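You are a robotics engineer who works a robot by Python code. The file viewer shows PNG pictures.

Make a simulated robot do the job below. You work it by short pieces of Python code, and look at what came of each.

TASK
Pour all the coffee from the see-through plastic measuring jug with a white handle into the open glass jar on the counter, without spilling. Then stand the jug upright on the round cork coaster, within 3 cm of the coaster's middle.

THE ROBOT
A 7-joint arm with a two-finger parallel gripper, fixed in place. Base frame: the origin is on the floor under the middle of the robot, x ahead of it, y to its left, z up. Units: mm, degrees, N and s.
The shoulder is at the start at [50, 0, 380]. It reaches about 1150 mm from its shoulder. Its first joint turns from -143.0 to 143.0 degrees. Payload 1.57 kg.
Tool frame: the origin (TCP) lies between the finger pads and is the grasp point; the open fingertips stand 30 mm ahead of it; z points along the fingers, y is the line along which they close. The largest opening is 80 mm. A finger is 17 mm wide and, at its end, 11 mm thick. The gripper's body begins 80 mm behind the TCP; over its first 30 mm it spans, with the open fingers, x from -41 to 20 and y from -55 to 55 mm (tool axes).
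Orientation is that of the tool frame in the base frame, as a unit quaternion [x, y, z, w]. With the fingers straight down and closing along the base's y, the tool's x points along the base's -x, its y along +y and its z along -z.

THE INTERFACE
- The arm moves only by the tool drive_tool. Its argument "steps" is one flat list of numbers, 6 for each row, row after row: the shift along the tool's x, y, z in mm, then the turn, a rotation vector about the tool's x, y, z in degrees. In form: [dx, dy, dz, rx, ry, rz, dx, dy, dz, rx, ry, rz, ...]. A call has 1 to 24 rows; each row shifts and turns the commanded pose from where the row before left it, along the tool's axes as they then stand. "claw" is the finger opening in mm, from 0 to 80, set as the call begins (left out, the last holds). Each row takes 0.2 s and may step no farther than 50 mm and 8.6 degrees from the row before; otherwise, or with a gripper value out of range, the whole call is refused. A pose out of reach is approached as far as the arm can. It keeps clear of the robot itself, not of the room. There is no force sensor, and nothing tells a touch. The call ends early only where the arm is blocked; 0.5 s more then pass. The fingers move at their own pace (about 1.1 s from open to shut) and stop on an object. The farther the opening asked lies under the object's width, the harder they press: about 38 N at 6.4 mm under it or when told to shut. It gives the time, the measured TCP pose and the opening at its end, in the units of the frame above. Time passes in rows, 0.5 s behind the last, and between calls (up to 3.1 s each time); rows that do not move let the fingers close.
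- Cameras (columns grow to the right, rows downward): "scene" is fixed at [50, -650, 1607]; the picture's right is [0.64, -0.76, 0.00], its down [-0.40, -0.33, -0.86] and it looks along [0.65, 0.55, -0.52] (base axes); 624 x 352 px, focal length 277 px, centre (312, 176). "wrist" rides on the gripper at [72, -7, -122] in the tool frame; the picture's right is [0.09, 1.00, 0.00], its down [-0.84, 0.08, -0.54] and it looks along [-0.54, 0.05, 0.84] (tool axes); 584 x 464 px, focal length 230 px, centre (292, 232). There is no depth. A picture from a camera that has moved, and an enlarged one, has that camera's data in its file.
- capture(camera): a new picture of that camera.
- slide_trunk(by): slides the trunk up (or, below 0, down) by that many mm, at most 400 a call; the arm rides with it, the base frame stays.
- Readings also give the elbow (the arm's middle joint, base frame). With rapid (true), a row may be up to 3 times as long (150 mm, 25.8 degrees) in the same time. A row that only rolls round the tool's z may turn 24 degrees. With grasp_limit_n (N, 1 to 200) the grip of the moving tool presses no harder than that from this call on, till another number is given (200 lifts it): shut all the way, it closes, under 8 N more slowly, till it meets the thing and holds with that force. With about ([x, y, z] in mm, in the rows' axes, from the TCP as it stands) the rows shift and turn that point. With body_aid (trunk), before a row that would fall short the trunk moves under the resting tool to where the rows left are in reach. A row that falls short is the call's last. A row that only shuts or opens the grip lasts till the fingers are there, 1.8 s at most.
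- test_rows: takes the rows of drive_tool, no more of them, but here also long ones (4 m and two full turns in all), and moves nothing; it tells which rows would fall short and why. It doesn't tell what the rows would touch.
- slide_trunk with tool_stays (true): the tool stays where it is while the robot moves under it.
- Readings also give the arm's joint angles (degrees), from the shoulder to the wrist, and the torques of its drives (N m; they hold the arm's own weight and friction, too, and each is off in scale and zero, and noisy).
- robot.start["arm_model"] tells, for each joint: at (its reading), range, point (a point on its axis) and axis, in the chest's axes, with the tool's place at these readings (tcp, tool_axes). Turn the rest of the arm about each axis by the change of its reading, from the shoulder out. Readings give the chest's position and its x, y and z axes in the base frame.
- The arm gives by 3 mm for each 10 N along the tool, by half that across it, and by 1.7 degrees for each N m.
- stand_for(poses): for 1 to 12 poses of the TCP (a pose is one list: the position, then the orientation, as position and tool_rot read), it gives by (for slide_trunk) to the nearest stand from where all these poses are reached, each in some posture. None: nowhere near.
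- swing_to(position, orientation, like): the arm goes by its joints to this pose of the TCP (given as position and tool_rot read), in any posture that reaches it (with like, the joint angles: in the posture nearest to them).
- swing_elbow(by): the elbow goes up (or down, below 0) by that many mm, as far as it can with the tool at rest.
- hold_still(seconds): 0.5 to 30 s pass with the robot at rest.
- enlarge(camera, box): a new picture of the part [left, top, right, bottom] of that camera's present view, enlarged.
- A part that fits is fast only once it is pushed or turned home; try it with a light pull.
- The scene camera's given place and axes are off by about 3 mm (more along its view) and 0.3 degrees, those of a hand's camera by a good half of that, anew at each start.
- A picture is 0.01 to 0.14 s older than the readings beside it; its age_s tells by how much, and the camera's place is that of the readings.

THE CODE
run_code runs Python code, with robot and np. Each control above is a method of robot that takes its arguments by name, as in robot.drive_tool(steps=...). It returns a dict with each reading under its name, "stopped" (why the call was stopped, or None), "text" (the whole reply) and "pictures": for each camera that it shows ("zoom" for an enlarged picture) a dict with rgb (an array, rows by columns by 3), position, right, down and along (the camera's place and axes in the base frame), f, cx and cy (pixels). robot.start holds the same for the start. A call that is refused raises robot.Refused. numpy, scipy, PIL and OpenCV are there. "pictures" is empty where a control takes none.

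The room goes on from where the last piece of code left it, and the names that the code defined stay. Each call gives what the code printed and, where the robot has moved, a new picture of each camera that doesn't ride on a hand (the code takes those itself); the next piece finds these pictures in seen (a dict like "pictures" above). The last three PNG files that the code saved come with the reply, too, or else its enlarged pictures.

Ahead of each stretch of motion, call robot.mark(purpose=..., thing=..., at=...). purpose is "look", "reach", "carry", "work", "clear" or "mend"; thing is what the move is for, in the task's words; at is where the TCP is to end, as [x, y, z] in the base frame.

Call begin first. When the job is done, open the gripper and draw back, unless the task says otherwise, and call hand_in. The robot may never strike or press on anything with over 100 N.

Request:
begin()

```text
The code runs in /workdir/runs/start0.
clock: 0.0
position: [395.8, 9.0, 736.8]
tool_rot: [0.0, 1.0, 0.001, 0.0]
finger_gap: 80.1
joint angles: [-11.1, -1.0, 5.0, 18.8, -10.5, 35.9, 8.4]
joint torques: [-0.32, -5.24, -2.11, -5.42, 0.03, -0.06, 0.0]
elbow: [159.1, -25.4, 992.0]
trunk travel left (down, up): [-100.0, 110.0]
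chest position: [1.3, 1.1, 464.1]
chest axes: [[1.0, 0.0, -0.0004], [0.0, 1.0, -0.0009], [0.0004, 0.0009, 1.0]]
at 0 s; pictures: scene
```

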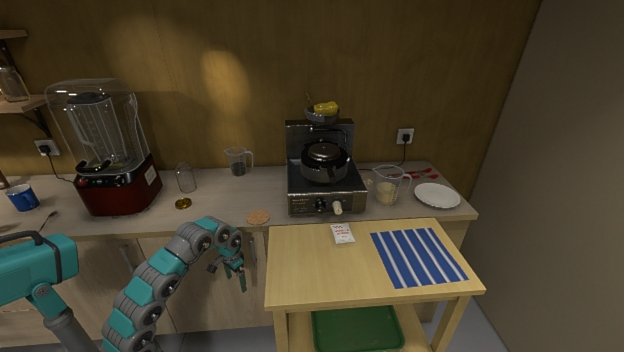

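```python
print(robot.start.keys())
print(robot.start["arm_model"])
print({k:v for k,v in robot.start['pictures']['scene'].items() if k!='rgb'})
from PIL import Image
r1=robot.enlarge(camera="scene", box=[160,130,290,235])
r2=robot.enlarge(camera="scene", box=[210,135,270,185])
r3=robot.enlarge(camera="scene", box=[155,155,215,215])
for r in (r1,r2,r3): print({k:(v if k!='rgb' else v.shape) for k,v in r['pictures']['zoom'].items()})
```

```text
dict_keys(['stopped', 'text', 'clock', 'position', 'tool_rot', 'finger_gap', 'joint angles', 'joint torques', 'elbow', 'trunk travel left (down, up)', 'chest position', 'chest axes', 'pictures', 'arm_model'])
{'at': [-11.13, -1.05, 4.99, 18.8, -10.45, 35.9, 8.45], 'range': [[-141.0, 141.0], [-24.0, 37.0], [-36.0, 36.0], [-17.0, 37.0], [-164.0, 164.0], [-39.0, 39.0], [-172.0, 172.0]], 'point': [[49.8, -0.3, -84.7], [45.9, -1.3, 144.2], [39.3, -9.1, 287.6], [159.0, -27.6, 527.6], [226.8, -17.5, 549.6], [395.7, 7.7, 488.2], [395.8, 7.8, 428.2]], 'axis': [[0.0004, 0.0009, -1.0], [-0.5791, 2.9436, 0.0023], [1.9594, 0.3854, 0.1109], [-0.7981, 3.8575, 0.6949], [0.942, 0.1399, 0.3051], [-0.4418, 2.9673, 0.003], [0.0007, 0.0011, -1.0]], 'slides': [False, False, False, False, False, False, False], 'tcp': [395.9, 8.0, 273.2], 'tool_axes': [[-1.0, -0.0003, -0.0007], [-0.0003, 1.0, 0.0011], [0.0007, 0.0011, -1.0]]}
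{'position': array([  50., -650., 1607.]), 'right': array([ 0.6442, -0.7649,  0.    ]), 'down': array([-0.3954, -0.333 , -0.856 ]), 'along': array([ 0.6547,  0.5514, -0.517 ]), 'f': 276.9, 'cx': 312.0, 'cy': 176.0, 'age_s': 0.063}
{'position': array([  50., -650., 1607.]), 'right': array([ 0.6442, -0.7649,  0.    ]), 'down': array([-0.3954, -0.333 , -0.856 ]), 'along': array([ 0.6547,  0.5514, -0.517 ]), 'f': 928.3, 'cx': 603.7, 'cy': 154.2, 'age_s': 0.063, 'rgb': (352, 624, 3)}
{'position': array([  50., -650., 1607.]), 'right': array([ 0.6442, -0.7649,  0.    ]), 'down': array([-0.3954, -0.333 , -0.856 ]), 'along': array([ 0.6547,  0.5514, -0.517 ]), 'f': 1949.5, 'cx': 818.9, 'cy': 288.6, 'age_s': 0.063, 'rgb': (352, 624, 3)}
{'position': array([  50., -650., 1607.]), 'right': array([ 0.6442, -0.7649,  0.    ]), 'down': array([-0.3954, -0.333 , -0.856 ]), 'along': array([ 0.6547,  0.5514, -0.517 ]), 'f': 1624.5, 'cx': 1057.1, 'cy': 123.2, 'age_s': 0.063, 'rgb': (352, 624, 3)}
at 0 s; pictures: 002_zoom.png, 003_zoom.png, 004_zoom.png
```

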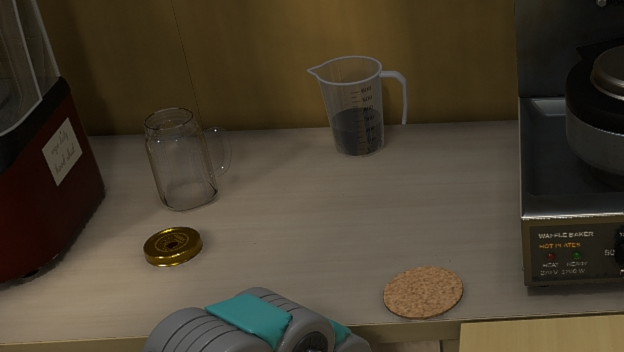

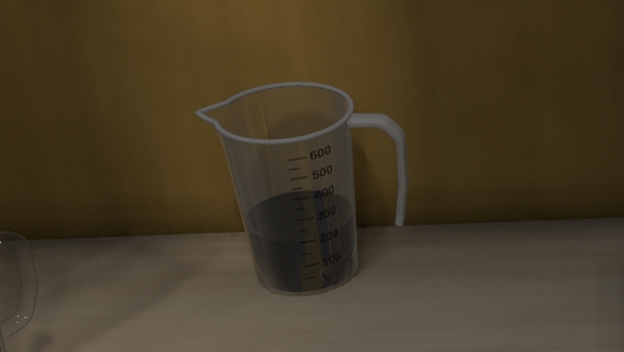

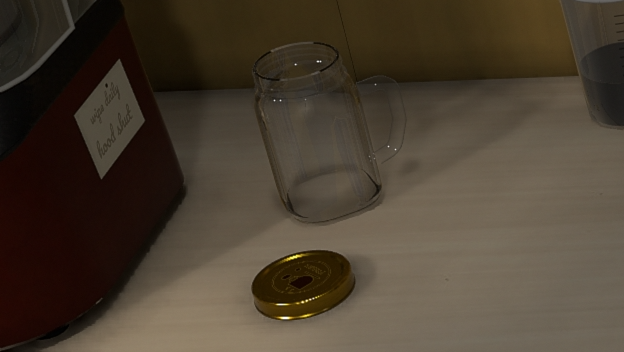

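```python
Z1,Z2,Z3=[r['pictures']['zoom'] for r in (r1,r2,r3)]
S0=robot.start['pictures']['scene']
r4=robot.enlarge(camera="scene", box=[350,150,440,215])
r5=robot.enlarge(camera="scene", box=[180,205,290,300])
w=robot.capture(camera="wrist")
W0=w['pictures']['wrist']
Image.fromarray(r4['pictures']['zoom']['rgb']).save('a.png')
Image.fromarray(r5['pictures']['zoom']['rgb']).save('b.png')
Image.fromarray(W0['rgb']).save('c.png')
print({k:v for k,v in W0.items() if k!='rgb'})
```

```text
{'position': array([324.6,   3. , 856.7]), 'right': array([-0.0915,  0.9958, -0.    ]), 'down': array([0.8368, 0.0769, 0.5421]), 'along': array([ 0.5398,  0.0496, -0.8403]), 'f': 230.1, 'cx': 292.0, 'cy': 232.0, 'age_s': 0.087}
at 0 s; pictures: a.png, b.png, c.png
```

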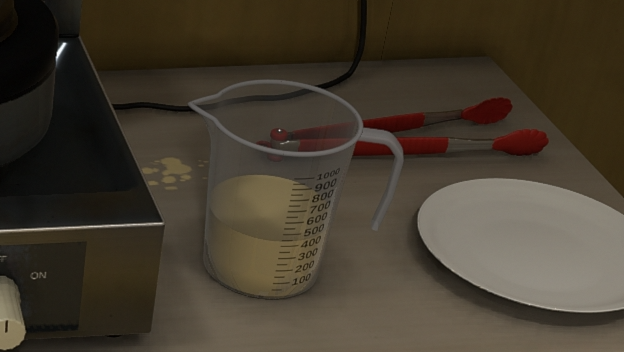

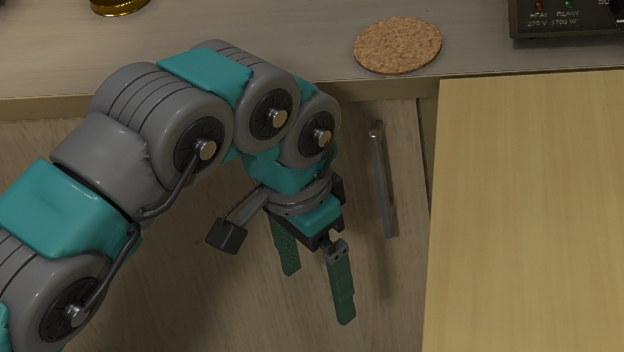

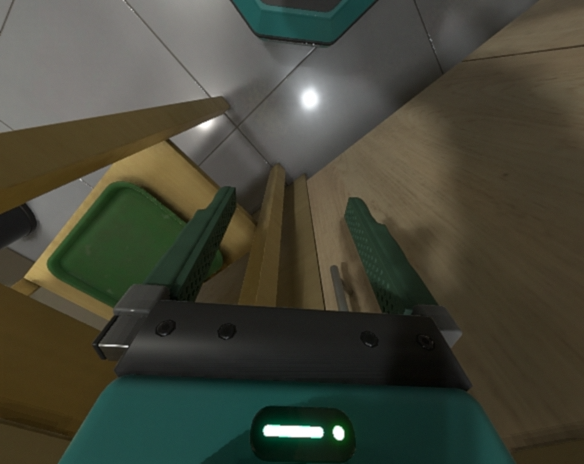

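```python
Z4=r4['pictures']['zoom']; Z5=r5['pictures']['zoom']
np.set_printoptions(precision=1,suppress=True)
def ray(P,u,v):
    d=np.array(P['along'])+np.array(P['right'])*(u-P['cx'])/P['f']+np.array(P['down'])*(v-P['cy'])/P['f']
    return np.array(P['position'],float), d/np.linalg.norm(d)
def onz(P,u,v,z):
    o,d=ray(P,u,v); return o+d*(z-o[2])/d[2]
def proj(P,X):
    X=np.asarray(X,float)-np.array(P['position']); z=X@np.array(P['along'])
    return np.stack([P['cx']+P['f']*(X@np.array(P['right']))/z, P['cy']+P['f']*(X@np.array(P['down']))/z],-1)
def tri(obs):
    A=np.zeros((3,3));b=np.zeros(3)
    for P,u,v in obs:
        o,d=ray(P,u,v); M=np.eye(3)-np.outer(d,d); A+=M;b+=M@o
    X=np.linalg.solve(A,b)
    return X,[np.round(proj(P,X)-[u,v],1) for P,u,v in obs]
for z in (850,900,950):
    print(z)
    print(' counter front',onz(Z5,0,97,z),onz(Z5,440,79,z))
    print(' back',onz(Z1,100,136,z),onz(Z1,510,121,z))
    print(' coaster',onz(Z1,423,291,z),onz(Z1,384,293,z),onz(Z1,463,289,z))
    print(' jug',onz(Z2,308,268,z),'jar',onz(Z3,332,193,z))
    print(' trolley',onz(S0,268,226,z),onz(S0,265,305,z),onz(S0,486,290,z),onz(S0,435,218,z))
print('floor',onz(W0,307,178,0),onz(W0,465,62,0),onz(W0,222,103,0),onz(W0,278,168,0))
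print('scene floor',onz(S0,180,333,0),onz(S0,260,327,0))
print(tri([(W0,336,268),(Z5,390,236)]))
Image.fromarray(S0['rgb']).resize((1872,1056),Image.LANCZOS).point(lambda v:255*(v/255)**0.7).save('a.png')
Image.fromarray(W0['rgb']).resize((1168,928),Image.LANCZOS).save('b.png')
```

```text
850
 counter front [271.1 374.2 850. ] [594.8  34.5 850. ]
 back [523.5 822.4 850. ] [989.8 346.9 850. ]
 coaster [604.4 116.5 850. ] [570.1 151.2 850. ] [639.8  80.6 850. ]
 jug [780.3 475.7 850. ] jar [528.7 550.9 850. ]
 trolley [592.1  40.8 850. ] [ 348.5 -215.1  850. ] [ 830.8 -707.8  850. ] [1080.9 -461.4  850. ]
900
 counter front [256.5 306.6 900. ] [558.8 -10.8 900. ]
 back [492.3 725.2 900. ] [927.7 281.  900. ]
 coaster [567.8  65.9 900. ] [535.7  98.3 900. ] [600.8  32.4 900. ]
 jug [732.1 401.4 900. ] jar [497.1 471.6 900. ]
 trolley [556.3  -4.9 900. ] [ 328.8 -243.8  900. ] [ 779.2 -704.   900. ] [1012.8 -473.9  900. ]
950
 counter front [241.9 238.9 950. ] [522.8 -56.  950. ]
 back [461.  627.9 950. ] [865.6 215.2 950. ]
 coaster [531.2  15.2 950. ] [501.4  45.3 950. ] [561.9 -15.9 950. ]
 jug [683.8 327.  950. ] jar [465.4 392.3 950. ]
 trolley [520.5 -50.5 950. ] [ 309.1 -272.6  950. ] [ 727.6 -700.1  950. ] [ 944.7 -486.3  950. ]
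floor [623.4  88.4   0. ] [222.9 514.9   0. ] [ 398.4 -219.     0. ] [594.8 -25.    0. ]
scene floor [247.9 515.9   0. ] [569.6 188.7   0. ]
(array([534.1,  83.9, 614.6]), [array([0.1, 0.1]), array([-0. ,  0.2])])
at 0 s; pictures: a.png, b.png
```

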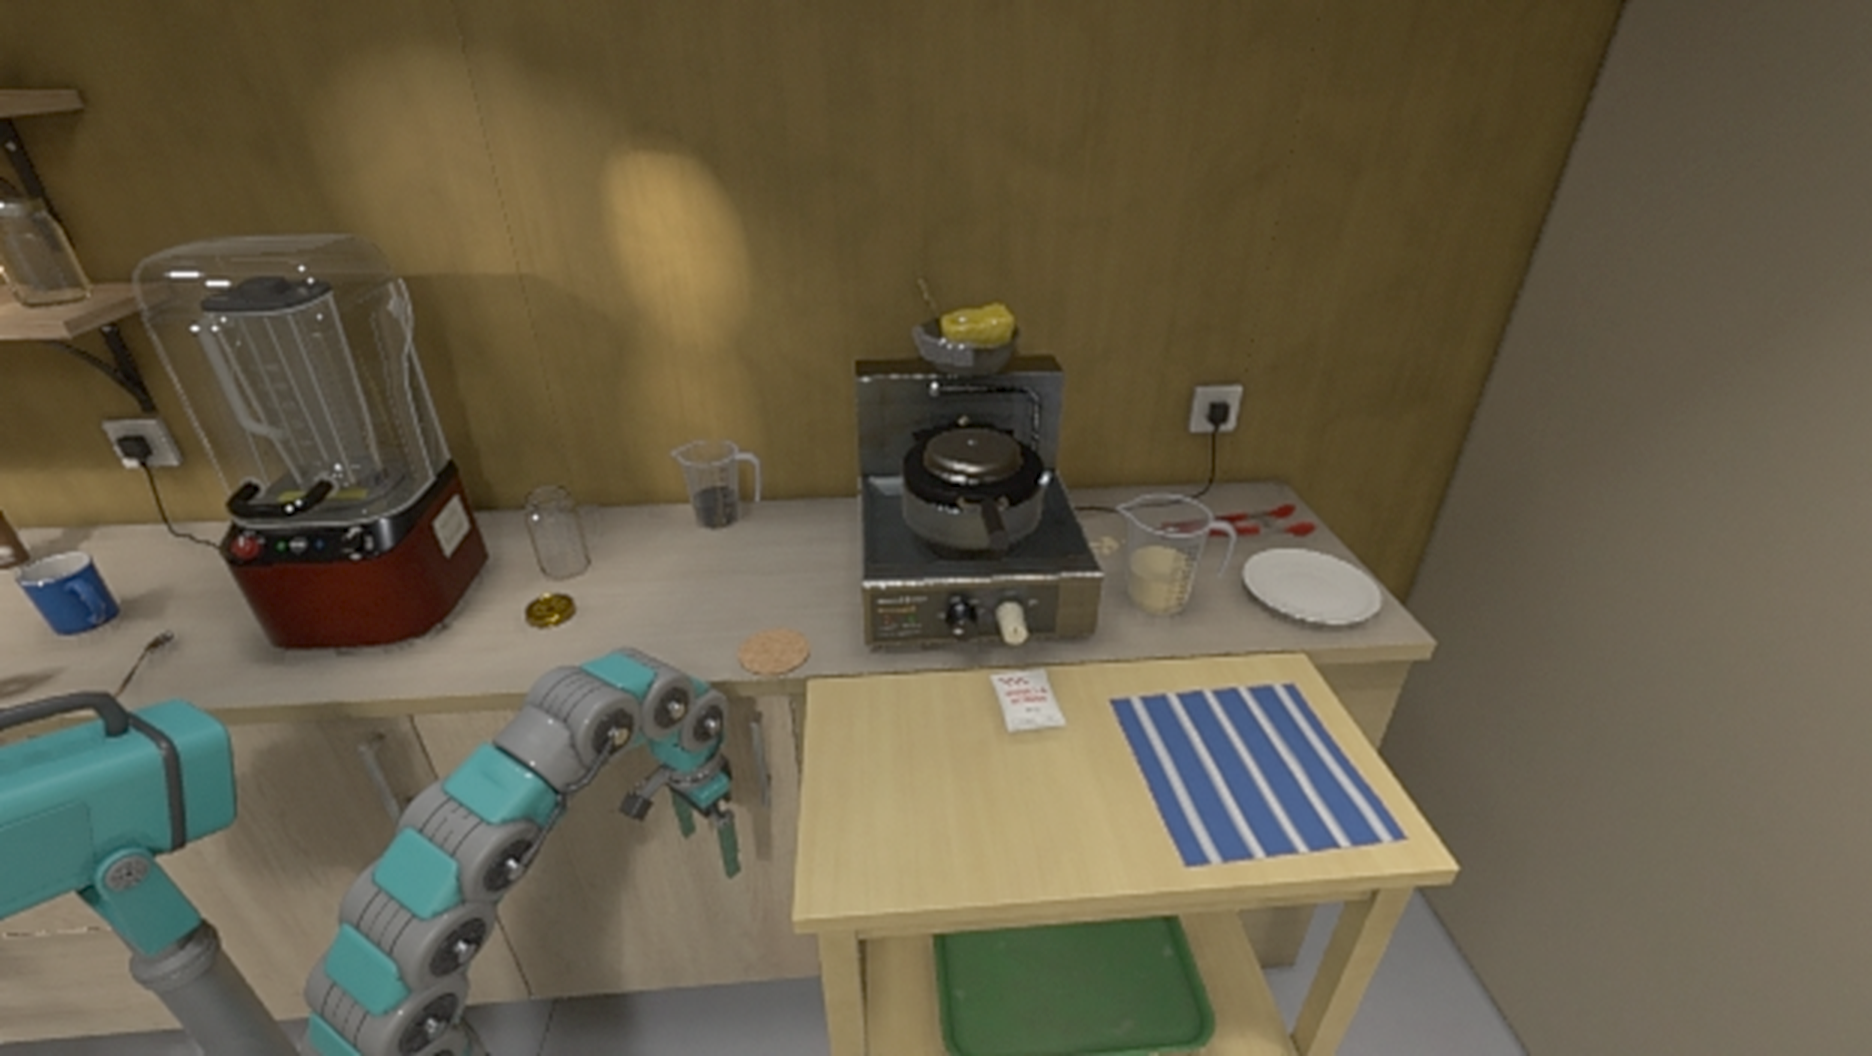

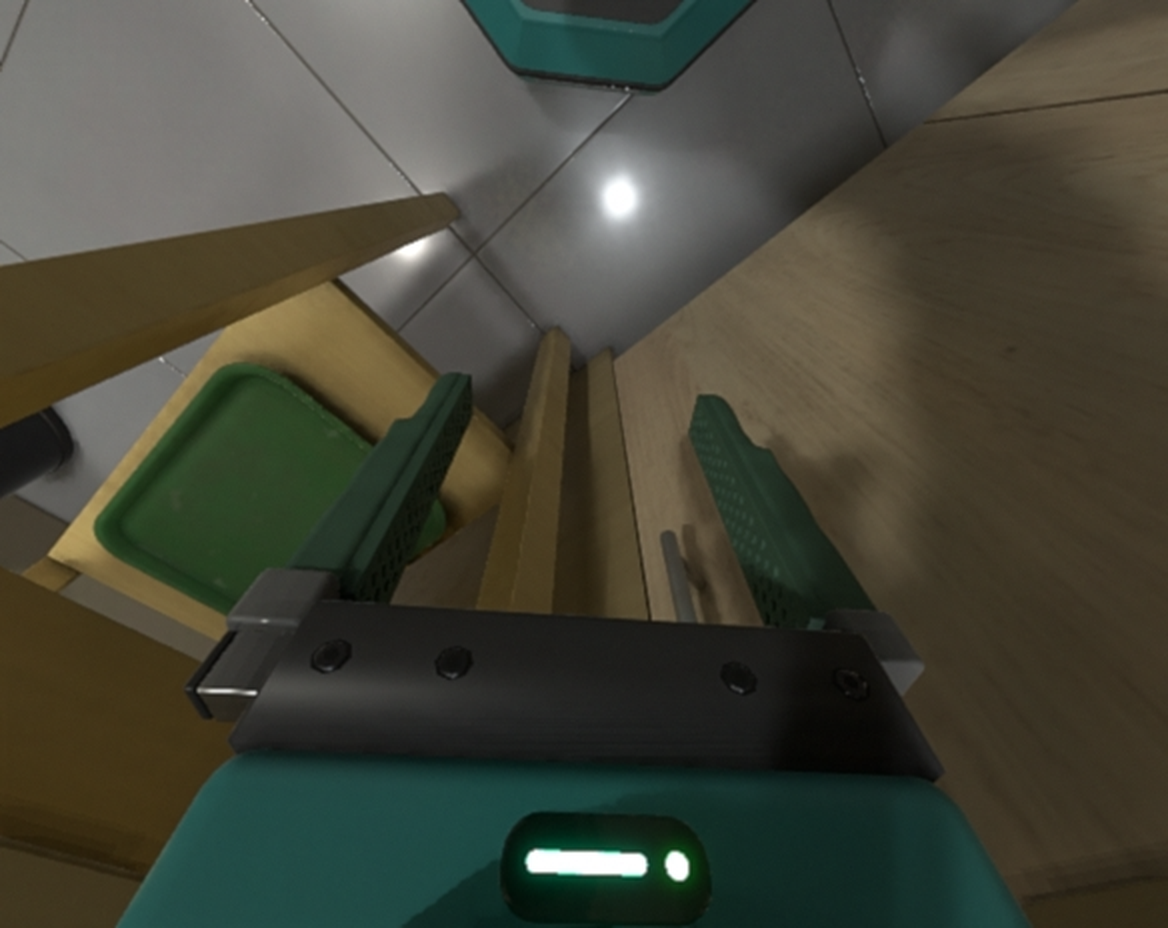

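```python
from scipy.spatial.transform import Rotation as Rot
from scipy.optimize import least_squares
import cv2
from PIL import ImageDraw
def Rx(a): a=np.radians(a);c,s=np.cos(a),np.sin(a);return np.array([[1,0,0],[0,c,-s],[0,s,c]])
def Ry(a): a=np.radians(a);c,s=np.cos(a),np.sin(a);return np.array([[c,0,s],[0,1,0],[-s,0,c]])
def Rz(a): a=np.radians(a);c,s=np.cos(a),np.sin(a);return np.array([[c,-s,0],[s,c,0],[0,0,1]])
def fk(q,cz=464.1):
    p=np.array([49.9,-0.2,cz+0.2]);R=Rz(-q[0]);pts=[p.copy()]
    for i in range(3):
        R=R@Ry(q[1]);p=p+R[:,2]*72;pts.append(p)
    for i in range(2):
        R=R@Rx(q[2]);p=p+R[:,2]*72;pts.append(p)
    for i in range(4):
        R=R@Ry(q[3]);p=p+R[:,2]*72;pts.append(p)
    R=R@Rz(q[4]);p=p+R[:,2]*63;pts.append(p)
    for i in range(3):
        R=R@Ry(q[5]);p=p+R[:,2]*(72 if i<2 else 60);pts.append(p)
    R=R@Rz(q[6]);p=p+R[:,2]*155;pts.append(p)
    return p,R,np.array(pts)
q0=np.array(robot.start['arm_model']['at'])
p,R,pts=fk(q0);print(p,np.round(R,3).tolist());print(pts)
ang=43.6
N=np.array([np.cos(np.radians(ang)),np.sin(np.radians(ang)),0]);T=np.array([N[1],-N[0],0]);U=np.array([0,0,1.])
def tn(p): p=np.asarray(p);return np.stack([p@T,p@N,p@U],-1)
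def B(t,n,z): return t*T+n*N+z*U
im=Image.fromarray(S0['rgb']).resize((1872,1056),Image.LANCZOS).point(lambda v:255*(v/255)**0.7);d=ImageDraw.Draw(im)
for u,v in proj(S0,pts)*3: d.ellipse([u-4,v-4,u+4,v+4],fill='red')
im.save('a.png')
for nm,(P,u,v) in dict(waffleFL=(Z1,527,292),waffleBL=(S0,287,170),blenderR=(Z3,186,192),blenderF=(S0,140,213),lid=(Z3,304,290),jar=(Z3,332,193),jug=(Z2,308,268),coaster=(Z1,423,291)).items():
    print(nm,tn(onz(P,u,v,850)))
print(tn(p))
```

```text
[396.    8.4 737.1] [[-1.0, -0.0, 0.0], [-0.0, 1.0, 0.0], [-0.0, 0.0, -1.0]]
[[  49.9   -0.2  464.3]
 [  48.6   -0.5  536.3]
 [  46.    -1.   608.2]
 [  42.1   -1.7  680.1]
 [  39.5   -8.6  751.7]
 [  38.1  -21.6  822.6]
 [  59.5  -29.5  890.9]
 [ 101.4  -31.3  949.4]
 [ 159.3  -26.9  991.8]
 [ 227.2  -16.8 1013.8]
 [ 286.5   -8.  1032.9]
 [ 354.2    2.1 1010.5]
 [ 396.     8.3  952.1]
 [ 396.     8.4  892.1]
 [ 396.     8.4  737.1]]
waffleFL [464.1 508.  850. ]
waffleBL [448.6 910.8 850. ]
blenderR [-157.6  771.8  850. ]
blenderF [-180.7  575.1  850. ]
lid [-12.7 626.2 850. ]
jar [-34.4 762.8 850. ]
jug [193.6 893.2 850. ]
coaster [332.5 518.  850. ]
[267.  292.6 737.1]
at 0 s; pictures: a.png
```

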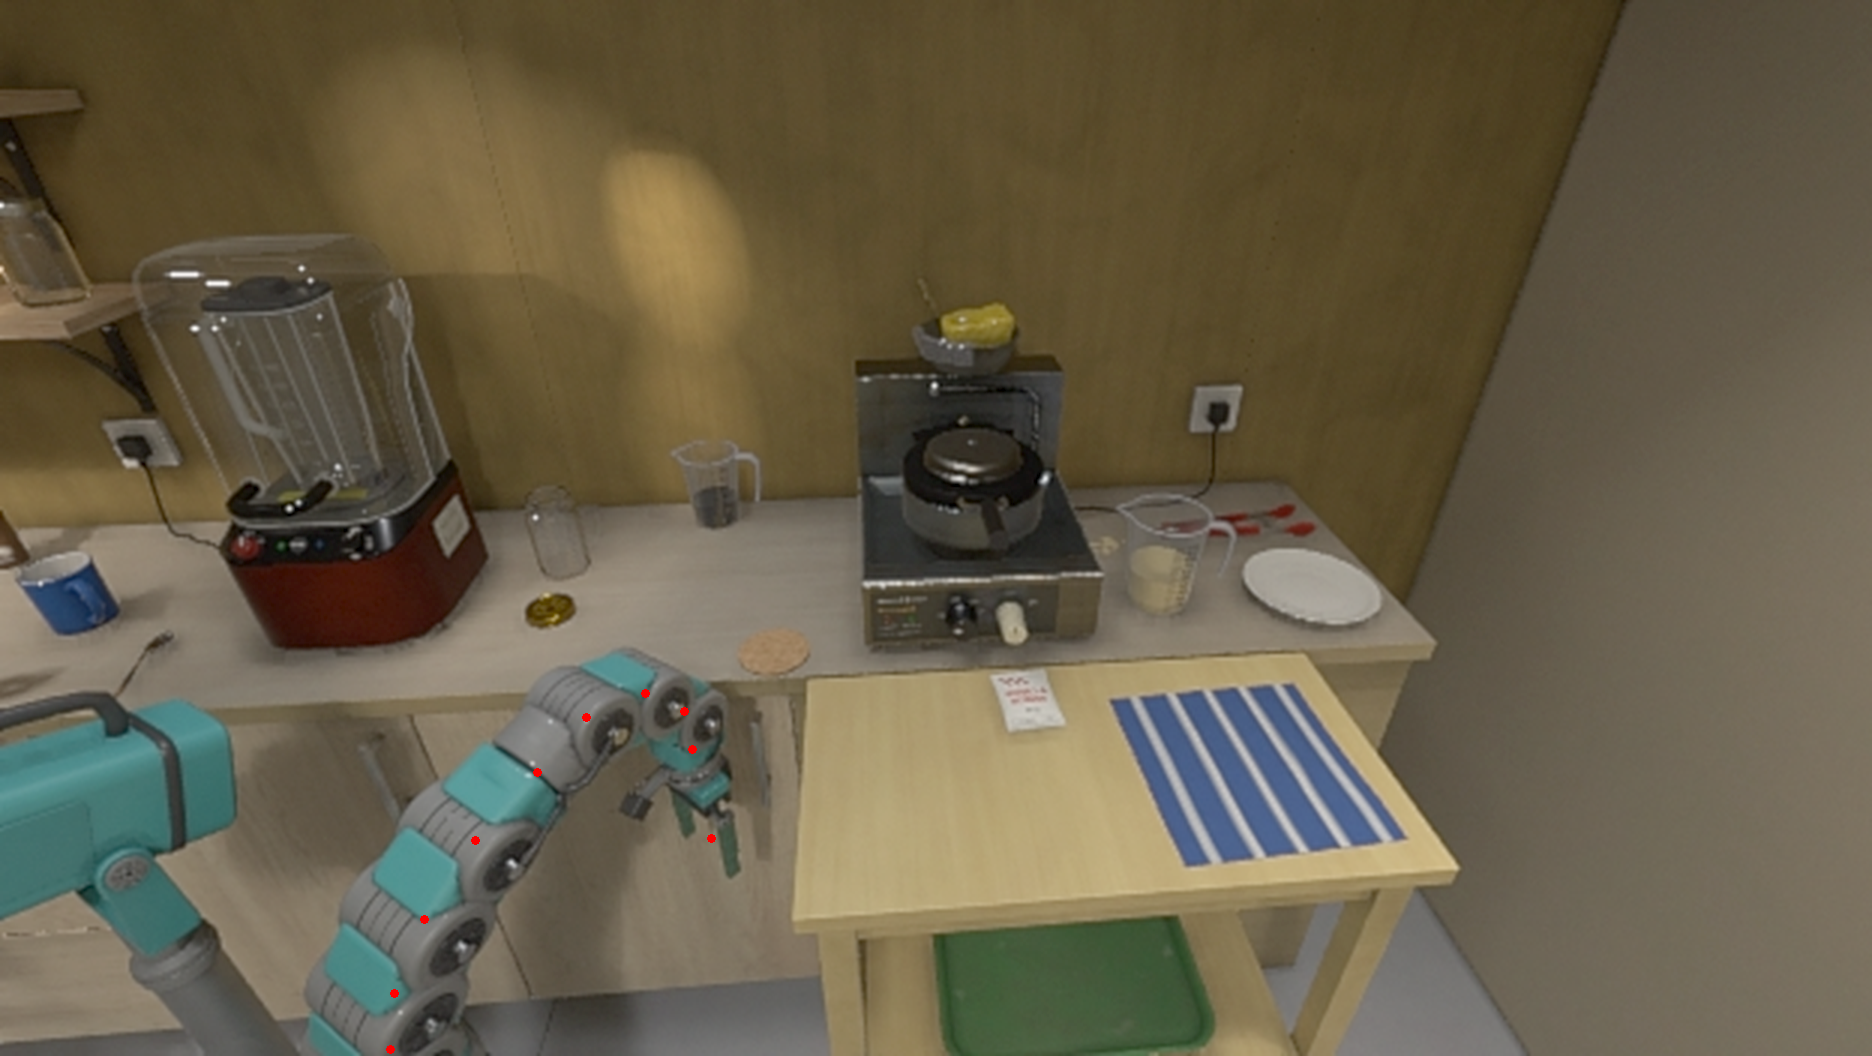

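```python
def show(P,name,box=None,s=3,g=0.7,pts=None,lines=None,grid=0):
    a=P['rgb'];H,W=a.shape[:2]
    if box is None: box=[0,0,W,H]
    im=Image.fromarray(a).crop(box).resize((int((box[2]-box[0])*s),int((box[3]-box[1])*s)),Image.BICUBIC).point(lambda v:255*(v/255)**g)
    d=ImageDraw.Draw(im)
    if grid:
        for u in range((box[0]//grid+1)*grid,box[2],grid):
            d.line([(u-box[0])*s,0,(u-box[0])*s,8],fill='yellow');d.text(((u-box[0])*s+2,8),str(u),fill='yellow')
        for v in range((box[1]//grid+1)*grid,box[3],grid):
            d.line([0,(v-box[1])*s,8,(v-box[1])*s],fill='yellow');d.text((10,(v-box[1])*s-5),str(v),fill='yellow')
    if pts is not None:
        for u,v in (proj(P,np.array(pts))-box[:2])*s: d.ellipse([u-1.5,v-1.5,u+1.5,v+1.5],fill='red')
    if lines is not None:
        for L in lines:
            d.line([tuple(x) for x in (proj(P,np.array(L))-box[:2])*s],fill=(0,255,0))
    im.save(name)
show(Z2,'a.png',[180,60,440,320],4,grid=20)
show(Z3,'b.png',[220,20,440,240],4,grid=20)
```

```text
at 0 s; pictures: a.png, b.png
```

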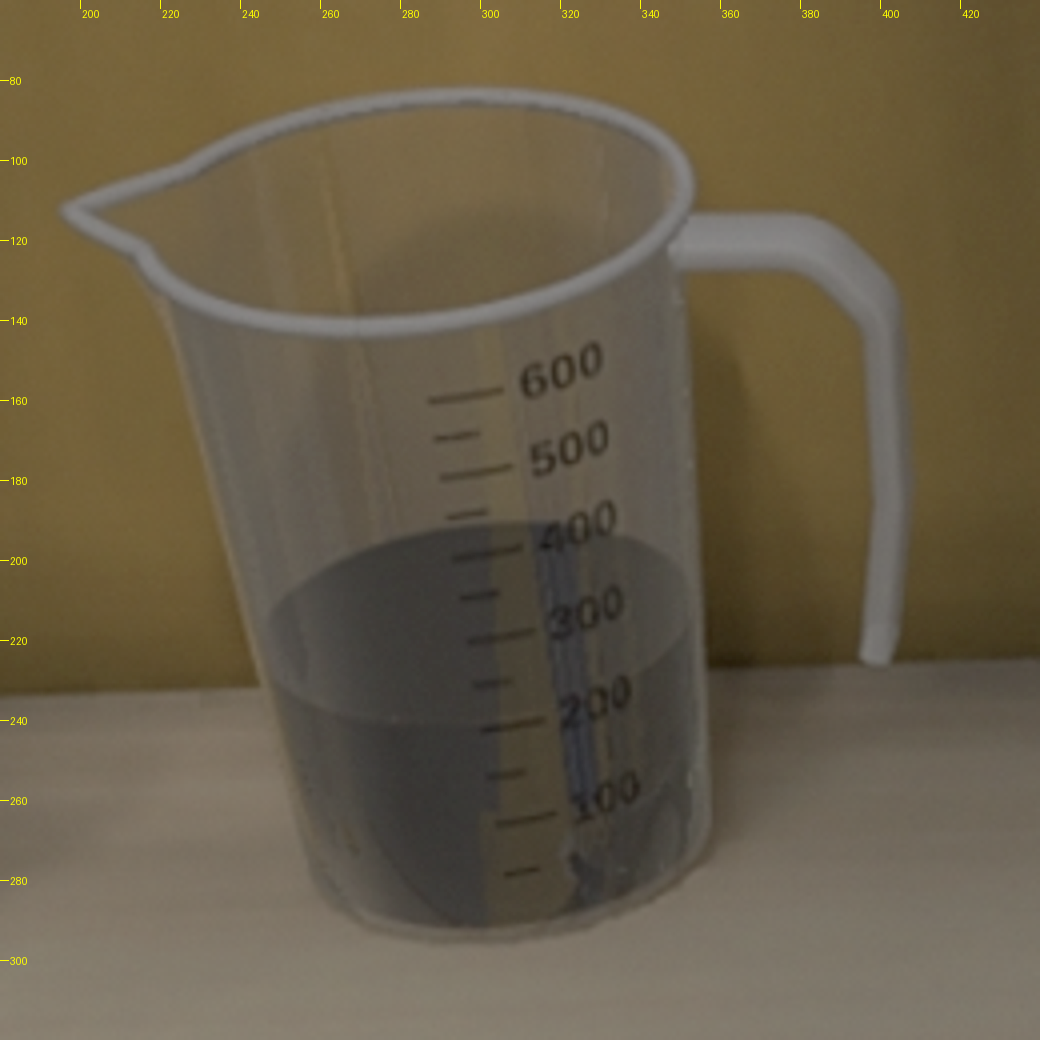

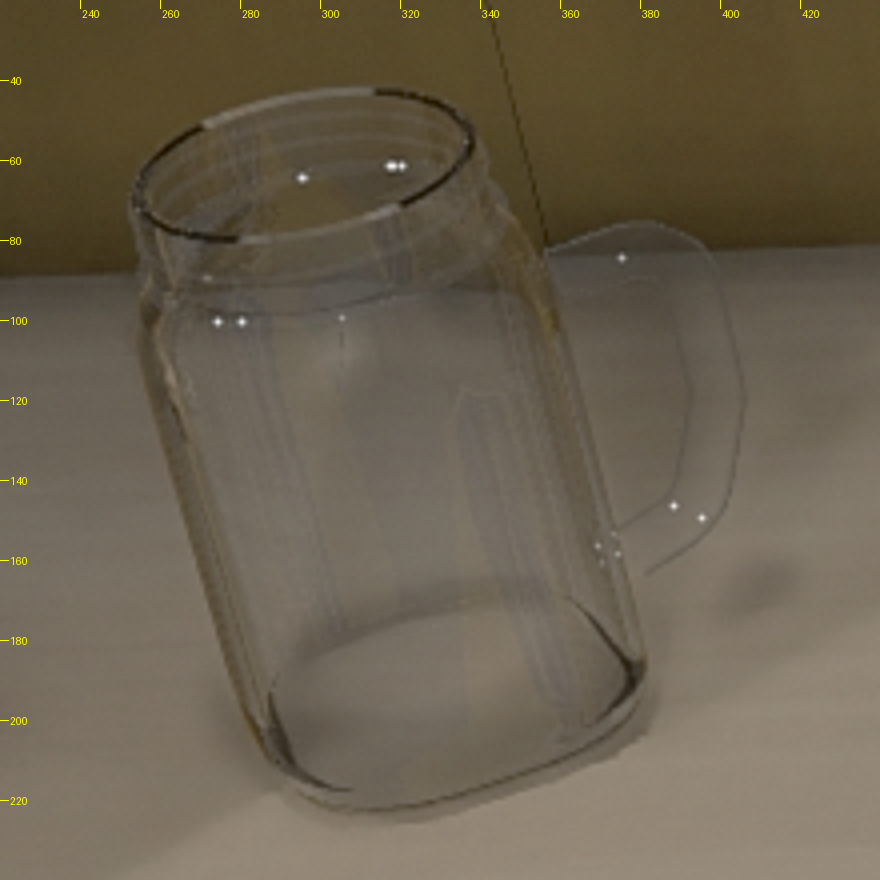

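```python
def fitc(P,uv,z):
    X=np.array([onz(P,u,v,z) for u,v in uv])[:,:2]
    r=least_squares(lambda c:np.linalg.norm(X-c[:2],axis=1)-c[2],[*X.mean(0),40]);return r.x,np.abs(r.fun).max()
cv=lambda L,x0,y0,s:[(x0+a/s,y0+b/s) for a,b in L]
jugrim=cv([(250,137),(350,107),(470,95),(580,106),(660,142),(686,185),(660,240),(580,287),(480,316),(360,328),(250,318),(180,291)],180,60,4)
jugbot=cv([(312,872),(350,912),(420,936),(500,941),(580,928),(660,893),(708,845)],180,60,4)
jarrim=cv([(140,195),(165,150),(205,125),(290,97),(375,91),(440,104),(471,140),(450,175),(400,206),(320,232),(240,240),(170,230)],220,20,4)
print('jugbot',fitc(Z2,jugbot,850))
for z in (970,975,980,985,990): print(z,fitc(Z2,jugrim,z), fitc(Z3,jarrim,z))
print('jar bottom',onz(Z3,334,194,850))
zr=982
c,_=fitc(Z2,jugrim,zr); sp=onz(Z2,197,112.5,zr); print('spout',sp,sp[:2]-c[:2],np.degrees(np.arctan2(*(c[:2]-sp[:2])[::-1])))
def onplane(P,u,v,p0,nrm):
    o,d=ray(P,u,v);return o+d*((p0-o)@nrm)/(d@nrm)
for ya in (-40,-45,-50,-55,-60):
    h=np.array([np.cos(np.radians(ya)),np.sin(np.radians(ya)),0]);nr=np.cross(U,h);c3=np.array([c[0],c[1],850])
    print(ya,[ (round((X-c3)@h,1),round(X[2]-850,1)) for X in [onplane(Z2,u,v,c3,nr) for u,v in cv([(680,241),(805,241),(880,305),(893,490),(877,655),(70,210)],180,60,4)]])
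```

```text
jugbot (array([779.1, 472.9,  37.4]), np.float64(0.580610983280792))
970 (array([794.6, 497. ,  49.3]), np.float64(0.6654544800488296)) (array([534.3, 563.5,  31.3]), np.float64(0.5450468359687655))
975 (array([788.8, 488. ,  48.9]), np.float64(0.6602311325549906)) (array([530.5, 554. ,  31.1]), np.float64(0.5407686035793411))
980 (array([782.9, 479. ,  48.5]), np.float64(0.6550077848659512)) (array([526.7, 544.5,  30.8]), np.float64(0.5364903710337217))
985 (array([777.1, 470. ,  48.1]), np.float64(0.6497844374770807)) (array([522.9, 535. ,  30.6]), np.float64(0.5322121384609311))
990 (array([771.3, 461. ,  47.7]), np.float64(0.6445610898373602)) (array([519.1, 525.4,  30.4]), np.float64(0.5279339060170898))
jar bottom [529.  548.2 850. ]
spout [739.3 523.4 982. ] [-41.3  48.1] -49.31919541537454
-40 [(np.float64(45.8), np.float64(121.5)), (np.float64(68.2), np.float64(119.6)), (np.float64(80.2), np.float64(105.4)), (np.float64(78.4), np.float64(66.8)), (np.float64(71.6), np.float64(31.9)), (np.float64(-60.5), np.float64(136.8))]
-45 [(np.float64(46.4), np.float64(123.5)), (np.float64(68.9), np.float64(122.5)), (np.float64(81.0), np.float64(108.9)), (np.float64(79.2), np.float64(70.3)), (np.float64(72.4), np.float64(35.3)), (np.float64(-61.6), np.float64(134.2))]
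-50 [(np.float64(47.3), np.float64(125.5)), (np.float64(70.1), np.float64(125.5)), (np.float64(82.4), np.float64(112.4)), (np.float64(80.5), np.float64(74.0)), (np.float64(73.6), np.float64(38.8)), (np.float64(-63.3), np.float64(131.6))]
-55 [(np.float64(48.6), np.float64(127.5)), (np.float64(72.0), np.float64(128.6)), (np.float64(84.5), np.float64(116.1)), (np.float64(82.6), np.float64(77.8)), (np.float64(75.6), np.float64(42.5)), (np.float64(-65.5), np.float64(128.8))]
-60 [(np.float64(50.4), np.float64(129.8)), (np.float64(74.5), np.float64(131.8)), (np.float64(87.4), np.float64(120.1)), (np.float64(85.5), np.float64(81.9)), (np.float64(78.2), np.float64(46.4)), (np.float64(-68.5), np.float64(125.8))]
at 0 s; pictures: none, as the robot has not moved
```

```python
LIM=np.array(robot.start['arm_model']['range'])
def ik(p,R,qi,cz,w=0.02):
    def f(q):
        pp,RR,_=fk(q,cz)
        return np.r_[pp-p,Rot.from_matrix(RR@R.T).as_rotvec()*300,w*(q-qi)*np.array([1,3,2,4,1,3,1])]
    r=least_squares(f,np.clip(qi,LIM[:,0]+.01,LIM[:,1]-.01),bounds=(LIM[:,0],LIM[:,1]))
    return r.x,np.linalg.norm(r.fun[:6])
HC=850
boxes=dict(counter=([-2000,452,0],[1500,2000,HC]),trolley=([378,60,0],[1100,452,HC+5]),waffle=([450,500,HC],[800,950,HC+250]),blender=([-450,540,HC],[-140,900,HC+480]),wall=([-2000,948,0],[2000,2000,3000]))
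def bd(X,b):
    lo,hi=np.array(b[0]),np.array(b[1]);return np.linalg.norm(np.maximum(0,np.maximum(lo-X,X-hi)),axis=-1)
def clear(q,cz):
    p,R,pts=fk(q,cz)
    A=np.vstack([pts[:-1],(pts[:-2]+pts[1:-1])/2,p-R[:,2]*120]);rad=np.full(len(A),52.)
    cam=p+R@[75,-7,-125]
    A=np.vstack([A,cam,p+R@[-10,35,-90],p+R@[-10,-35,-90],p+R[:,2]*22]);rad=np.r_[rad,28,35,35,12]
    X=tn(A)
    return {k:round(float((bd(X,b)-rad).min())) for k,b in boxes.items()}
def hv(y): return np.array([np.cos(np.radians(y)),np.sin(np.radians(y)),0])
def toolR(ya,pit,up):
    h=hv(ya);a=np.cross(U,h);z=a*np.cos(np.radians(pit))-U*np.sin(np.radians(pit));y=h if up else -h
    return np.c_[np.cross(y,z),y,z]
def rotv(ax,deg): return Rot.from_rotvec(np.array(ax)*np.radians(deg)).as_matrix()
J=np.array([779.,473,850]);JAR=np.array([528.,548,978]);CO=np.array([604.4,116.5,855])
for up in (0,1):
  for pit in (10,20,30,40):
    cz=574
    R=toolR(-50,pit,up);g=J+hv(-50)*81+U*85
    best=[]
    for qi in ([-25,8,0,10,0,15,0],[-25,8,0,10,0,15,160],[-25,8,0,10,0,15,-160]):
        q,e=ik(g,R,np.array(qi,float),cz)
        print(up,pit,'grasp',q,round(e,1),clear(q,cz))
        if up==0: break
```

```text
0 10 grasp [-36.4  15.4   8.9   7.9  30.6   9.3 -42.9] 0.0 {'counter': 5, 'trolley': 150, 'waffle': 110, 'blender': 292, 'wall': 29}
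0 20 grasp [-23.8  18.2   0.8   2.1  21.2  16.8 -21. ] 0.0 {'counter': 29, 'trolley': 152, 'waffle': 110, 'blender': 292, 'wall': 30}
0 30 grasp [-24.1  21.1   0.7  -3.9  15.   23.9 -13.5] 22.2 {'counter': -2, 'trolley': 145, 'waffle': 115, 'blender': 288, 'wall': 45}
0 40 grasp [-24.7  20.8   0.6  -4.2  12.   26.5 -12.1] 53.4 {'counter': 6, 'trolley': 154, 'waffle': 123, 'blender': 283, 'wall': 65}
1 10 grasp [-31.   15.3   5.6   8.5  35.6   9.  136.4] 0.0 {'counter': 54, 'trolley': 150, 'waffle': 110, 'blender': 294, 'wall': 29}
1 10 grasp [-35.7  15.4   8.4   8.   31.2   9.3 137. ] 0.0 {'counter': 52, 'trolley': 150, 'waffle': 110, 'blender': 292, 'wall': 29}
1 10 grasp [ -49.8   11.9   14.9   12.8  -32.6    1.9 -172. ] 60.6 {'counter': 34, 'trolley': 183, 'waffle': 148, 'blender': 261, 'wall': 49}
1 20 grasp [-30.2  18.4   4.5   1.6  18.3  17.2 157.3] 0.1 {'counter': 29, 'trolley': 155, 'waffle': 110, 'blender': 285, 'wall': 30}
1 20 grasp [-24.8  18.2   1.5   2.   20.7  16.8 158.6] 0.0 {'counter': 33, 'trolley': 153, 'waffle': 110, 'blender': 291, 'wall': 30}
1 20 grasp [ -42.9   13.1    8.2   10.7  -21.     7.3 -172. ] 77.6 {'counter': 48, 'trolley': 215, 'waffle': 158, 'blender': 239, 'wall': 48}
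1 30 grasp [-24.1  21.1   0.7  -3.9  15.   23.9 166.5] 22.2 {'counter': -2, 'trolley': 145, 'waffle': 116, 'blender': 288, 'wall': 45}
1 30 grasp [-24.1  21.1   0.7  -3.9  15.   23.9 166.5] 22.2 {'counter': -2, 'trolley': 145, 'waffle': 116, 'blender': 288, 'wall': 45}
1 30 grasp [   4.2   21.9  -17.1   -6.6   12.6   23.6 -172. ] 56.8 {'counter': -8, 'trolley': 121, 'waffle': 138, 'blender': 300, 'wall': 55}
1 40 grasp [-24.7  20.8   0.6  -4.2  12.   26.5 167.9] 53.4 {'counter': 6, 'trolley': 154, 'waffle': 123, 'blender': 283, 'wall': 65}
1 40 grasp [-24.7  20.8   0.6  -4.2  12.   26.5 167.9] 53.4 {'counter': 6, 'trolley': 154, 'waffle': 123, 'blender': 283, 'wall': 65}
1 40 grasp [  -1.3   21.5  -14.1   -6.4   12.1   26.5 -172. ] 81.4 {'counter': 0, 'trolley': 134, 'waffle': 146, 'blender': 290, 'wall': 71}
at 0 s; pictures: none, as the robot has not moved
```

```python
pit=10
Rg=toolR(-50,pit,1);g=J+hv(-50)*81+U*88
qg,_=ik(g,Rg,np.array([-25,15,0,8,25,9,150.]),574);print('grasp',qg,clear(qg,574))
a=np.cross(U,hv(-50))
for back,upz in((0,20),(80,14),(150,30),(280,60),(350,70)):
    q,e=ik(g-a*back+U*upz,Rg,qg,574);print(back,q,round(e,1),clear(q,574))
q=qg
for th in (0,30,60,80,100,115):
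    ya=-48;h=hv(ya);aa=np.cross(U,h);Q=rotv(aa,-th)
    lip=JAR+U*25+h*(10+max(0,60-th))
    p=lip+Q@(h*143-U*45);R=Q@toolR(ya,pit,1)
    q,e=ik(p,R,q,574);print('pour',th,p,q,round(e,1),clear(q,574))
for cz in (574,464,400):
  for ya in (-60,-70,-80,-90):
    p=CO+hv(ya)*81+U*88;R=toolR(ya,pit,1)
    q,e=ik(p,R,np.array([0,-5,0,25,0,0,165.]),cz);print('place',cz,ya,q,round(e,1),clear(q,cz))
```

```text
grasp [-28.   15.3   3.7   8.4  37.6   9.  137.3] {'counter': 56, 'trolley': 151, 'waffle': 110, 'blender': 294, 'wall': 29}
0 [-26.4  15.8   2.6   6.8  33.5  10.4 143.7] 0.0 {'counter': 59, 'trolley': 156, 'waffle': 110, 'blender': 294, 'wall': 29}
80 [-34.2   9.6   9.9  14.8  38.2   6.3 123.1] 0.0 {'counter': 71, 'trolley': 153, 'waffle': 115, 'blender': 324, 'wall': 109}
150 [-33.5   5.4  12.3  18.6  34.1   5.  120.9] 0.0 {'counter': 87, 'trolley': 154, 'waffle': 120, 'blender': 330, 'wall': 179}
280 [-24.6  -0.9  13.1  23.8  31.3   5.1 121. ] 0.0 {'counter': 117, 'trolley': 150, 'waffle': 128, 'blender': 323, 'wall': 309}
350 [-17.8  -3.9  13.9  25.9  30.8   6.2 120.6] 0.0 {'counter': 129, 'trolley': 150, 'waffle': 141, 'blender': 330, 'wall': 378}
pour 0 [670.5 389.7 958. ] [-39.6   4.9  10.5  20.1  33.1   2.3 125.8] 0.0 {'counter': 77, 'trolley': 206, 'waffle': 202, 'blender': 248, 'wall': 160}
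pour 30 [ 652.7  409.5 1035.5] [-31.    5.2  -0.9  17.2  22.4   5.  128.8] 0.0 {'counter': 138, 'trolley': 280, 'waffle': 237, 'blender': 209, 'wall': 159}
pour 60 [ 608.6  458.5 1104.3] [-26.    5.5  -9.   13.4   8.6   7.8 128.9] 0.0 {'counter': 192, 'trolley': 279, 'waffle': 319, 'blender': 110, 'wall': 158}
pour 80 [ 581.   489.2 1136. ] [-25.1   6.  -11.8  11.2   0.1   9.2 122.3] 0.0 {'counter': 209, 'trolley': 277, 'waffle': 377, 'blender': 60, 'wall': 156}
pour 100 [ 547.7  526.1 1151.6] [-25.2   6.4 -14.5   9.8  -7.7   9.8 114.1] 0.0 {'counter': 202, 'trolley': 277, 'waffle': 421, 'blender': 13, 'wall': 155}
pour 115 [ 521.5  555.2 1151.6] [-25.3   6.4 -16.7   9.5 -12.8   9.6 107.6] 0.0 {'counter': 191, 'trolley': 277, 'waffle': 451, 'blender': -17, 'wall': 154}
place 574 -60 [-11.9  -2.1  26.5  25.   -8.6   4.8 135.2] 0.0 {'counter': 69, 'trolley': 57, 'waffle': 22, 'blender': 475, 'wall': 416}
place 574 -70 [ -6.   -2.9  18.9  28.  -10.8   0.5 152.8] 0.0 {'counter': 70, 'trolley': 58, 'waffle': 23, 'blender': 459, 'wall': 431}
place 574 -80 [ -3.6  -3.7   8.2  29.8  -2.   -2.3 165.7] 0.0 {'counter': 70, 'trolley': 59, 'waffle': 27, 'blender': 435, 'wall': 445}
place 574 -90 [ -5.1  -4.5  -3.5  30.5  15.4  -2.8 172. ] 0.0 {'counter': 69, 'trolley': 62, 'waffle': 37, 'blender': 387, 'wall': 458}
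place 464 -60 [-16.2  -1.1  18.2  19.3   5.6  10.6 137.4] 0.0 {'counter': 69, 'trolley': 57, 'waffle': 22, 'blender': 475, 'wall': 416}
place 464 -70 [-11.1  -2.3  13.1  22.    1.6   7.  152.1] 0.0 {'counter': 70, 'trolley': 58, 'waffle': 23, 'blender': 459, 'wall': 431}
place 464 -80 [ -5.6  -3.1   5.1  23.8   3.8   4.9 165.9] 0.0 {'counter': 70, 'trolley': 59, 'waffle': 27, 'blender': 434, 'wall': 445}
place 464 -90 [  0.6  -3.9  -5.2  24.4  18.1   4.8 172. ] 0.0 {'counter': 69, 'trolley': 62, 'waffle': 37, 'blender': 385, 'wall': 458}
place 400 -60 [-14.8   0.7  13.7  15.1  13.5  14.8 140. ] 0.0 {'counter': 69, 'trolley': 57, 'waffle': 22, 'blender': 475, 'wall': 416}
place 400 -70 [-11.2  -0.9   9.9  17.8   7.   11.3 153.4] 0.0 {'counter': 70, 'trolley': 58, 'waffle': 23, 'blender': 459, 'wall': 431}
place 400 -80 [ -5.4  -1.9   3.6  19.5   5.5   9.4 167.4] 0.0 {'counter': 70, 'trolley': 59, 'waffle': 27, 'blender': 433, 'wall': 445}
place 400 -90 [  6.1  -2.9  -6.2  20.1  21.1   9.5 172. ] 0.0 {'counter': 69, 'trolley': 62, 'waffle': 37, 'blender': 383, 'wall': 458}
at 0 s; pictures: none, as the robot has not moved
```

```python
pW=g-a*290+U*60
qW,e=ik(pW,Rg,np.array([-18,-1,7,24,33,5,125.]),574);print(pW,qW,e)
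for s in np.linspace(0,1,11):
    q=q0+(qW-q0)*s;p,R,_=fk(q,574);print(round(s,1),tn(p),clear(q,574))
print(robot.stand_for(poses=[list(g)+list(Rot.from_matrix(Rg).as_quat()),list(pW)+list(Rot.from_matrix(Rg).as_quat())]))
```

```text
[608.9 224.5 998. ] [-23.3  -1.3  13.   24.2  33.4   5.2 119.1] 0.0034838004903538743
0.0 [267.  292.6 847. ] {'counter': 120, 'trolley': 79, 'waffle': 225, 'blender': 410, 'wall': 589}
0.1 [259.  340.7 846.1] {'counter': 94, 'trolley': 81, 'waffle': 208, 'blender': 392, 'wall': 553}
0.2 [248.6 387.  851.7] {'counter': 46, 'trolley': 89, 'waffle': 195, 'blender': 377, 'wall': 521}
0.3 [237.5 430.1 863.4] {'counter': 0, 'trolley': 100, 'waffle': 186, 'blender': 344, 'wall': 492}
0.4 [227.6 469.  880.3] {'counter': 1, 'trolley': 115, 'waffle': 178, 'blender': 317, 'wall': 454}
0.5 [220.4 503.2 901. ] {'counter': 24, 'trolley': 130, 'waffle': 171, 'blender': 299, 'wall': 417}
0.6 [217.4 532.1 923.8] {'counter': 49, 'trolley': 146, 'waffle': 164, 'blender': 291, 'wall': 386}
0.7 [219.4 555.7 946.9] {'counter': 75, 'trolley': 156, 'waffle': 156, 'blender': 294, 'wall': 361}
0.8 [226.9 574.  968.2] {'counter': 91, 'trolley': 159, 'waffle': 147, 'blender': 308, 'wall': 341}
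0.9 [239.7 587.3 985.8] {'counter': 105, 'trolley': 155, 'waffle': 138, 'blender': 318, 'wall': 327}
1.0 [257.3 595.8 998. ] {'counter': 117, 'trolley': 147, 'waffle': 128, 'blender': 323, 'wall': 319}
{'stopped': None, 'text': 'by: 100.0', 'by': 100.0, 'pictures': {}}
at 0 s; pictures: scene
```

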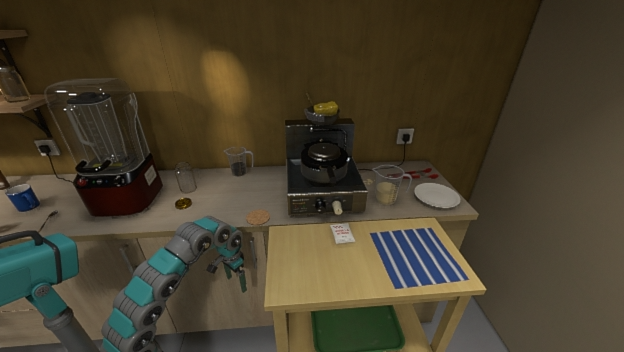

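```python
from scipy.spatial.transform import Slerp
ST={}
def upd(r):
    ST['p']=np.array(r['position'],float);ST['R']=Rot.from_quat(r['tool_rot']).as_matrix();ST['q']=np.array(r['joint angles'],float);ST['cz']=r['chest position'][2];ST['r']=r
    print('t',r['clock'],'stopped',r['stopped'],'p',ST['p'],'tn',tn(ST['p']),'gap',r['finger_gap'],'q',ST['q'],'cz',ST['cz'],'tau',r['joint torques'])
def mkrows(poses,p0=None,R0=None):
    p0=ST['p'] if p0 is None else p0;R0=ST['R'] if R0 is None else R0
    rows=[]
    for p,R in poses:
        rows.append(np.r_[R0.T@(p-p0),np.degrees(Rot.from_matrix(R0.T@R).as_rotvec())]);p0,R0=p,R
    rows=np.array(rows);print('rows',len(rows),'max step',np.linalg.norm(rows[:,:3],axis=1).max().round(1),np.linalg.norm(rows[:,3:],axis=1).max().round(1))
    return rows
def flat(rows): return [float(x) for x in np.asarray(rows).ravel()]
def ease(n,k=3):
    w=np.minimum(1,np.minimum(np.arange(1,n+1),np.arange(n,0,-1))/k);return np.cumsum(w)/w.sum()
def sim(poses,q=None,cz=None,every=2):
    q=ST['q'] if q is None else q;cz=ST['cz'] if cz is None else cz
    for i,(p,R) in enumerate(poses):
        q,e=ik(p,R,q,cz)
        if i%every==0 or i==len(poses)-1: print(i,tn(p),q,round(e,1),list(clear(q,cz).values()))
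robot.mark(purpose="reach",thing="measuring jug with the white handle",at=[float(x) for x in g])
upd(robot.slide_trunk(by=110))
P0=ST['p'];C1=B(262,300,1010);C2=B(255,430,1040)
poses=[]
for s in ease(24,2):
    p=(1-s)**3*P0+3*(1-s)**2*s*C1+3*(1-s)*s*s*C2+s**3*pW
    poses.append((p,Slerp([0,1],Rot.from_matrix([ST['R'],Rg]))(s).as_matrix()))
print(np.degrees(Rot.from_matrix(ST['R'].T@Rg).as_rotvec()))
sim(poses);rows=mkrows(poses)
try: print(robot.test_rows(steps=flat(rows))['text'])
except Exception as e: print(e)
```

```text
t 1.9 stopped None p [396.    9.3 847. ] tn [266.4 293.2 847. ] gap 80.1 q [-11.2  -1.    4.9  18.7 -10.4  36.1   8.5] cz 571.2 tau [-0.79, -5.23, -2.07, -4.74, 0.02, -0.14, -0.03]
[-93.6  34.1 111.6]
0 [266.1 293.8 857.4] [-10.5  -0.6   5.2  17.7  -8.9  37.1  10.1] 0.0 [126, 84, 222, 412, 589]
2 [264.9 299.7 895.5] [-4.1  0.1  5.1 15.6  0.6 39.  16.7] 13.8 [138, 101, 221, 424, 590]
4 [263.6 310.7 927.9] [-8.4 -0.1  9.3 14.7  1.  39.  31.1] 31.7 [127, 113, 214, 431, 588]
6 [262.3 326.5 954.7] [-13.8  -0.1  13.1  13.4   1.5  39.   46. ] 35.4 [119, 127, 202, 423, 583]
8 [261.  346.8 976.3] [-18.5   0.2  15.8  11.8   3.4  39.   59.7] 26.4 [120, 143, 187, 412, 575]
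10 [259.9 371.2 992.9] [-17.6   1.4  16.1  10.4  10.7  39.   70.6] 7.4 [129, 159, 166, 406, 552]
12 [ 258.8  399.4 1004.7] [-17.7   1.1  16.8  11.4  14.   35.9  80.9] 0.0 [134, 168, 150, 397, 522]
14 [ 258.   431.1 1012. ] [-17.1  -0.   17.2  14.1  15.9  30.7  89.6] 0.0 [139, 172, 138, 388, 488]
16 [ 257.3  465.8 1015. ] [-16.3  -0.9  17.1  17.   18.4  25.   97.3] 0.0 [144, 174, 127, 382, 452]
18 [ 256.9  503.3 1013.9] [-16.2  -1.5  16.3  19.8  22.1  19.  104.2] 0.0 [145, 166, 119, 377, 413]
20 [ 256.9  543.1 1009.1] [-17.8  -1.8  14.9  22.2  27.2  12.9 110.5] 0.0 [131, 154, 118, 350, 372]
22 [ 257.2  585.  1000.6] [-21.6  -1.5  13.   23.8  33.5   6.9 116.7] 0.0 [121, 147, 125, 328, 329]
23 [257.3 595.8 998. ] [-22.9  -1.3  12.5  24.1  35.2   5.5 118.3] 0.0 [117, 147, 128, 323, 319]
rows 24 max step 21.7 6.5
would fall short: row 3, 4, 5, 6, 7, 8, 9, 10 (row 3: joint 6 at its end (1 is at the shoulder); short by 12.0 mm and 4.0 degrees; another posture of the arm reaches the last pose; with body_aid the robot looks for a place from which the rows are in reach)
at 2 s; pictures: scene
```

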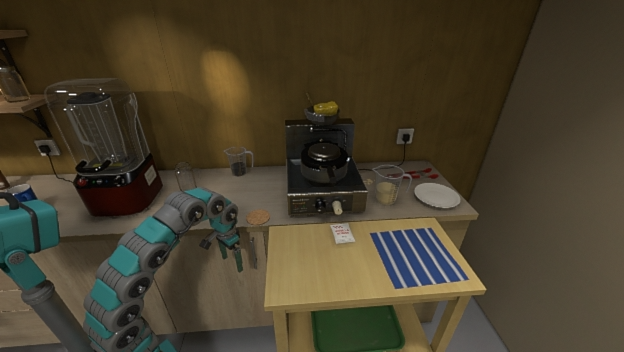

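```python
qa=ST['q'].copy();cz=ST['cz']
qW,e=ik(pW,Rg,np.array([-24,-1,5,24,25,5,135.]),cz);print(qW)
qc=(qa+qW)/2+np.array([3,-4,0,-3,0,0,0])
poses=[]
for s in ease(22,2):
    q=(1-s)**2*qa+2*s*(1-s)*qc+s*s*qW
    p,R,_=fk(q,cz);poses.append((p,R))
poses[-1]=(pW,Rg)
sim(poses);rows=mkrows(poses)
try: print(robot.test_rows(steps=flat(rows))['text'])
except Exception as e: print(e)
```

```text
[-25.1  -1.5  14.2  24.   24.    5.  126.6]
0 [266.4 302.  850.8] [-11.   -1.2   4.9  18.7  -9.1  35.3  11. ] 0.0 [118, 82, 223, 407, 583]
2 [265.6 340.7 876.8] [-10.1  -1.8   5.   18.7  -3.9  32.4  21.1] 0.0 [94, 100, 214, 399, 561]
4 [262.5 376.9 906.6] [-9.3 -2.3  5.2 18.9  1.8 29.4 31. ] 0.0 [63, 107, 201, 387, 543]
6 [258.  409.7 937.8] [-8.6 -2.6  5.4 19.2  7.7 26.6 40.9] 0.0 [64, 124, 191, 363, 513]
8 [253.2 439.3 968. ] [-8.2 -2.8  5.6 19.6 13.9 23.9 50.6] 0.0 [91, 146, 182, 342, 481]
10 [249.2 466.1 994.8] [-8.1 -2.9  5.8 20.1 20.4 21.2 60.2] 0.0 [120, 171, 172, 327, 452]
12 [ 246.9  491.1 1016. ] [-8.3 -2.8  5.9 20.7 27.2 18.5 69.5] 0.0 [144, 184, 161, 320, 425]
14 [ 246.8  515.1 1029.6] [-9.1 -2.5  6.1 21.4 34.3 16.  78.5] 0.0 [149, 193, 149, 319, 400]
16 [ 248.9  539.3 1033.5] [-10.5  -2.2   6.2  22.3  41.6  13.4  87. ] 0.0 [146, 196, 138, 326, 376]
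18 [ 252.5  564.1 1025.9] [-12.5  -1.7   6.5  23.2  49.2  10.8  94.8] 0.0 [139, 180, 130, 332, 350]
20 [ 256.4  589.5 1005.3] [-15.5  -1.1   7.3  24.2  57.2   8.1 101.5] 0.0 [124, 154, 128, 325, 325]
21 [257.3 595.8 998. ] [-16.4  -0.9   7.6  24.4  59.2   7.4 102.8] 0.0 [117, 147, 128, 323, 319]
rows 22 max step 23.6 8.4
every row is in reach
at 2 s; pictures: scene
```

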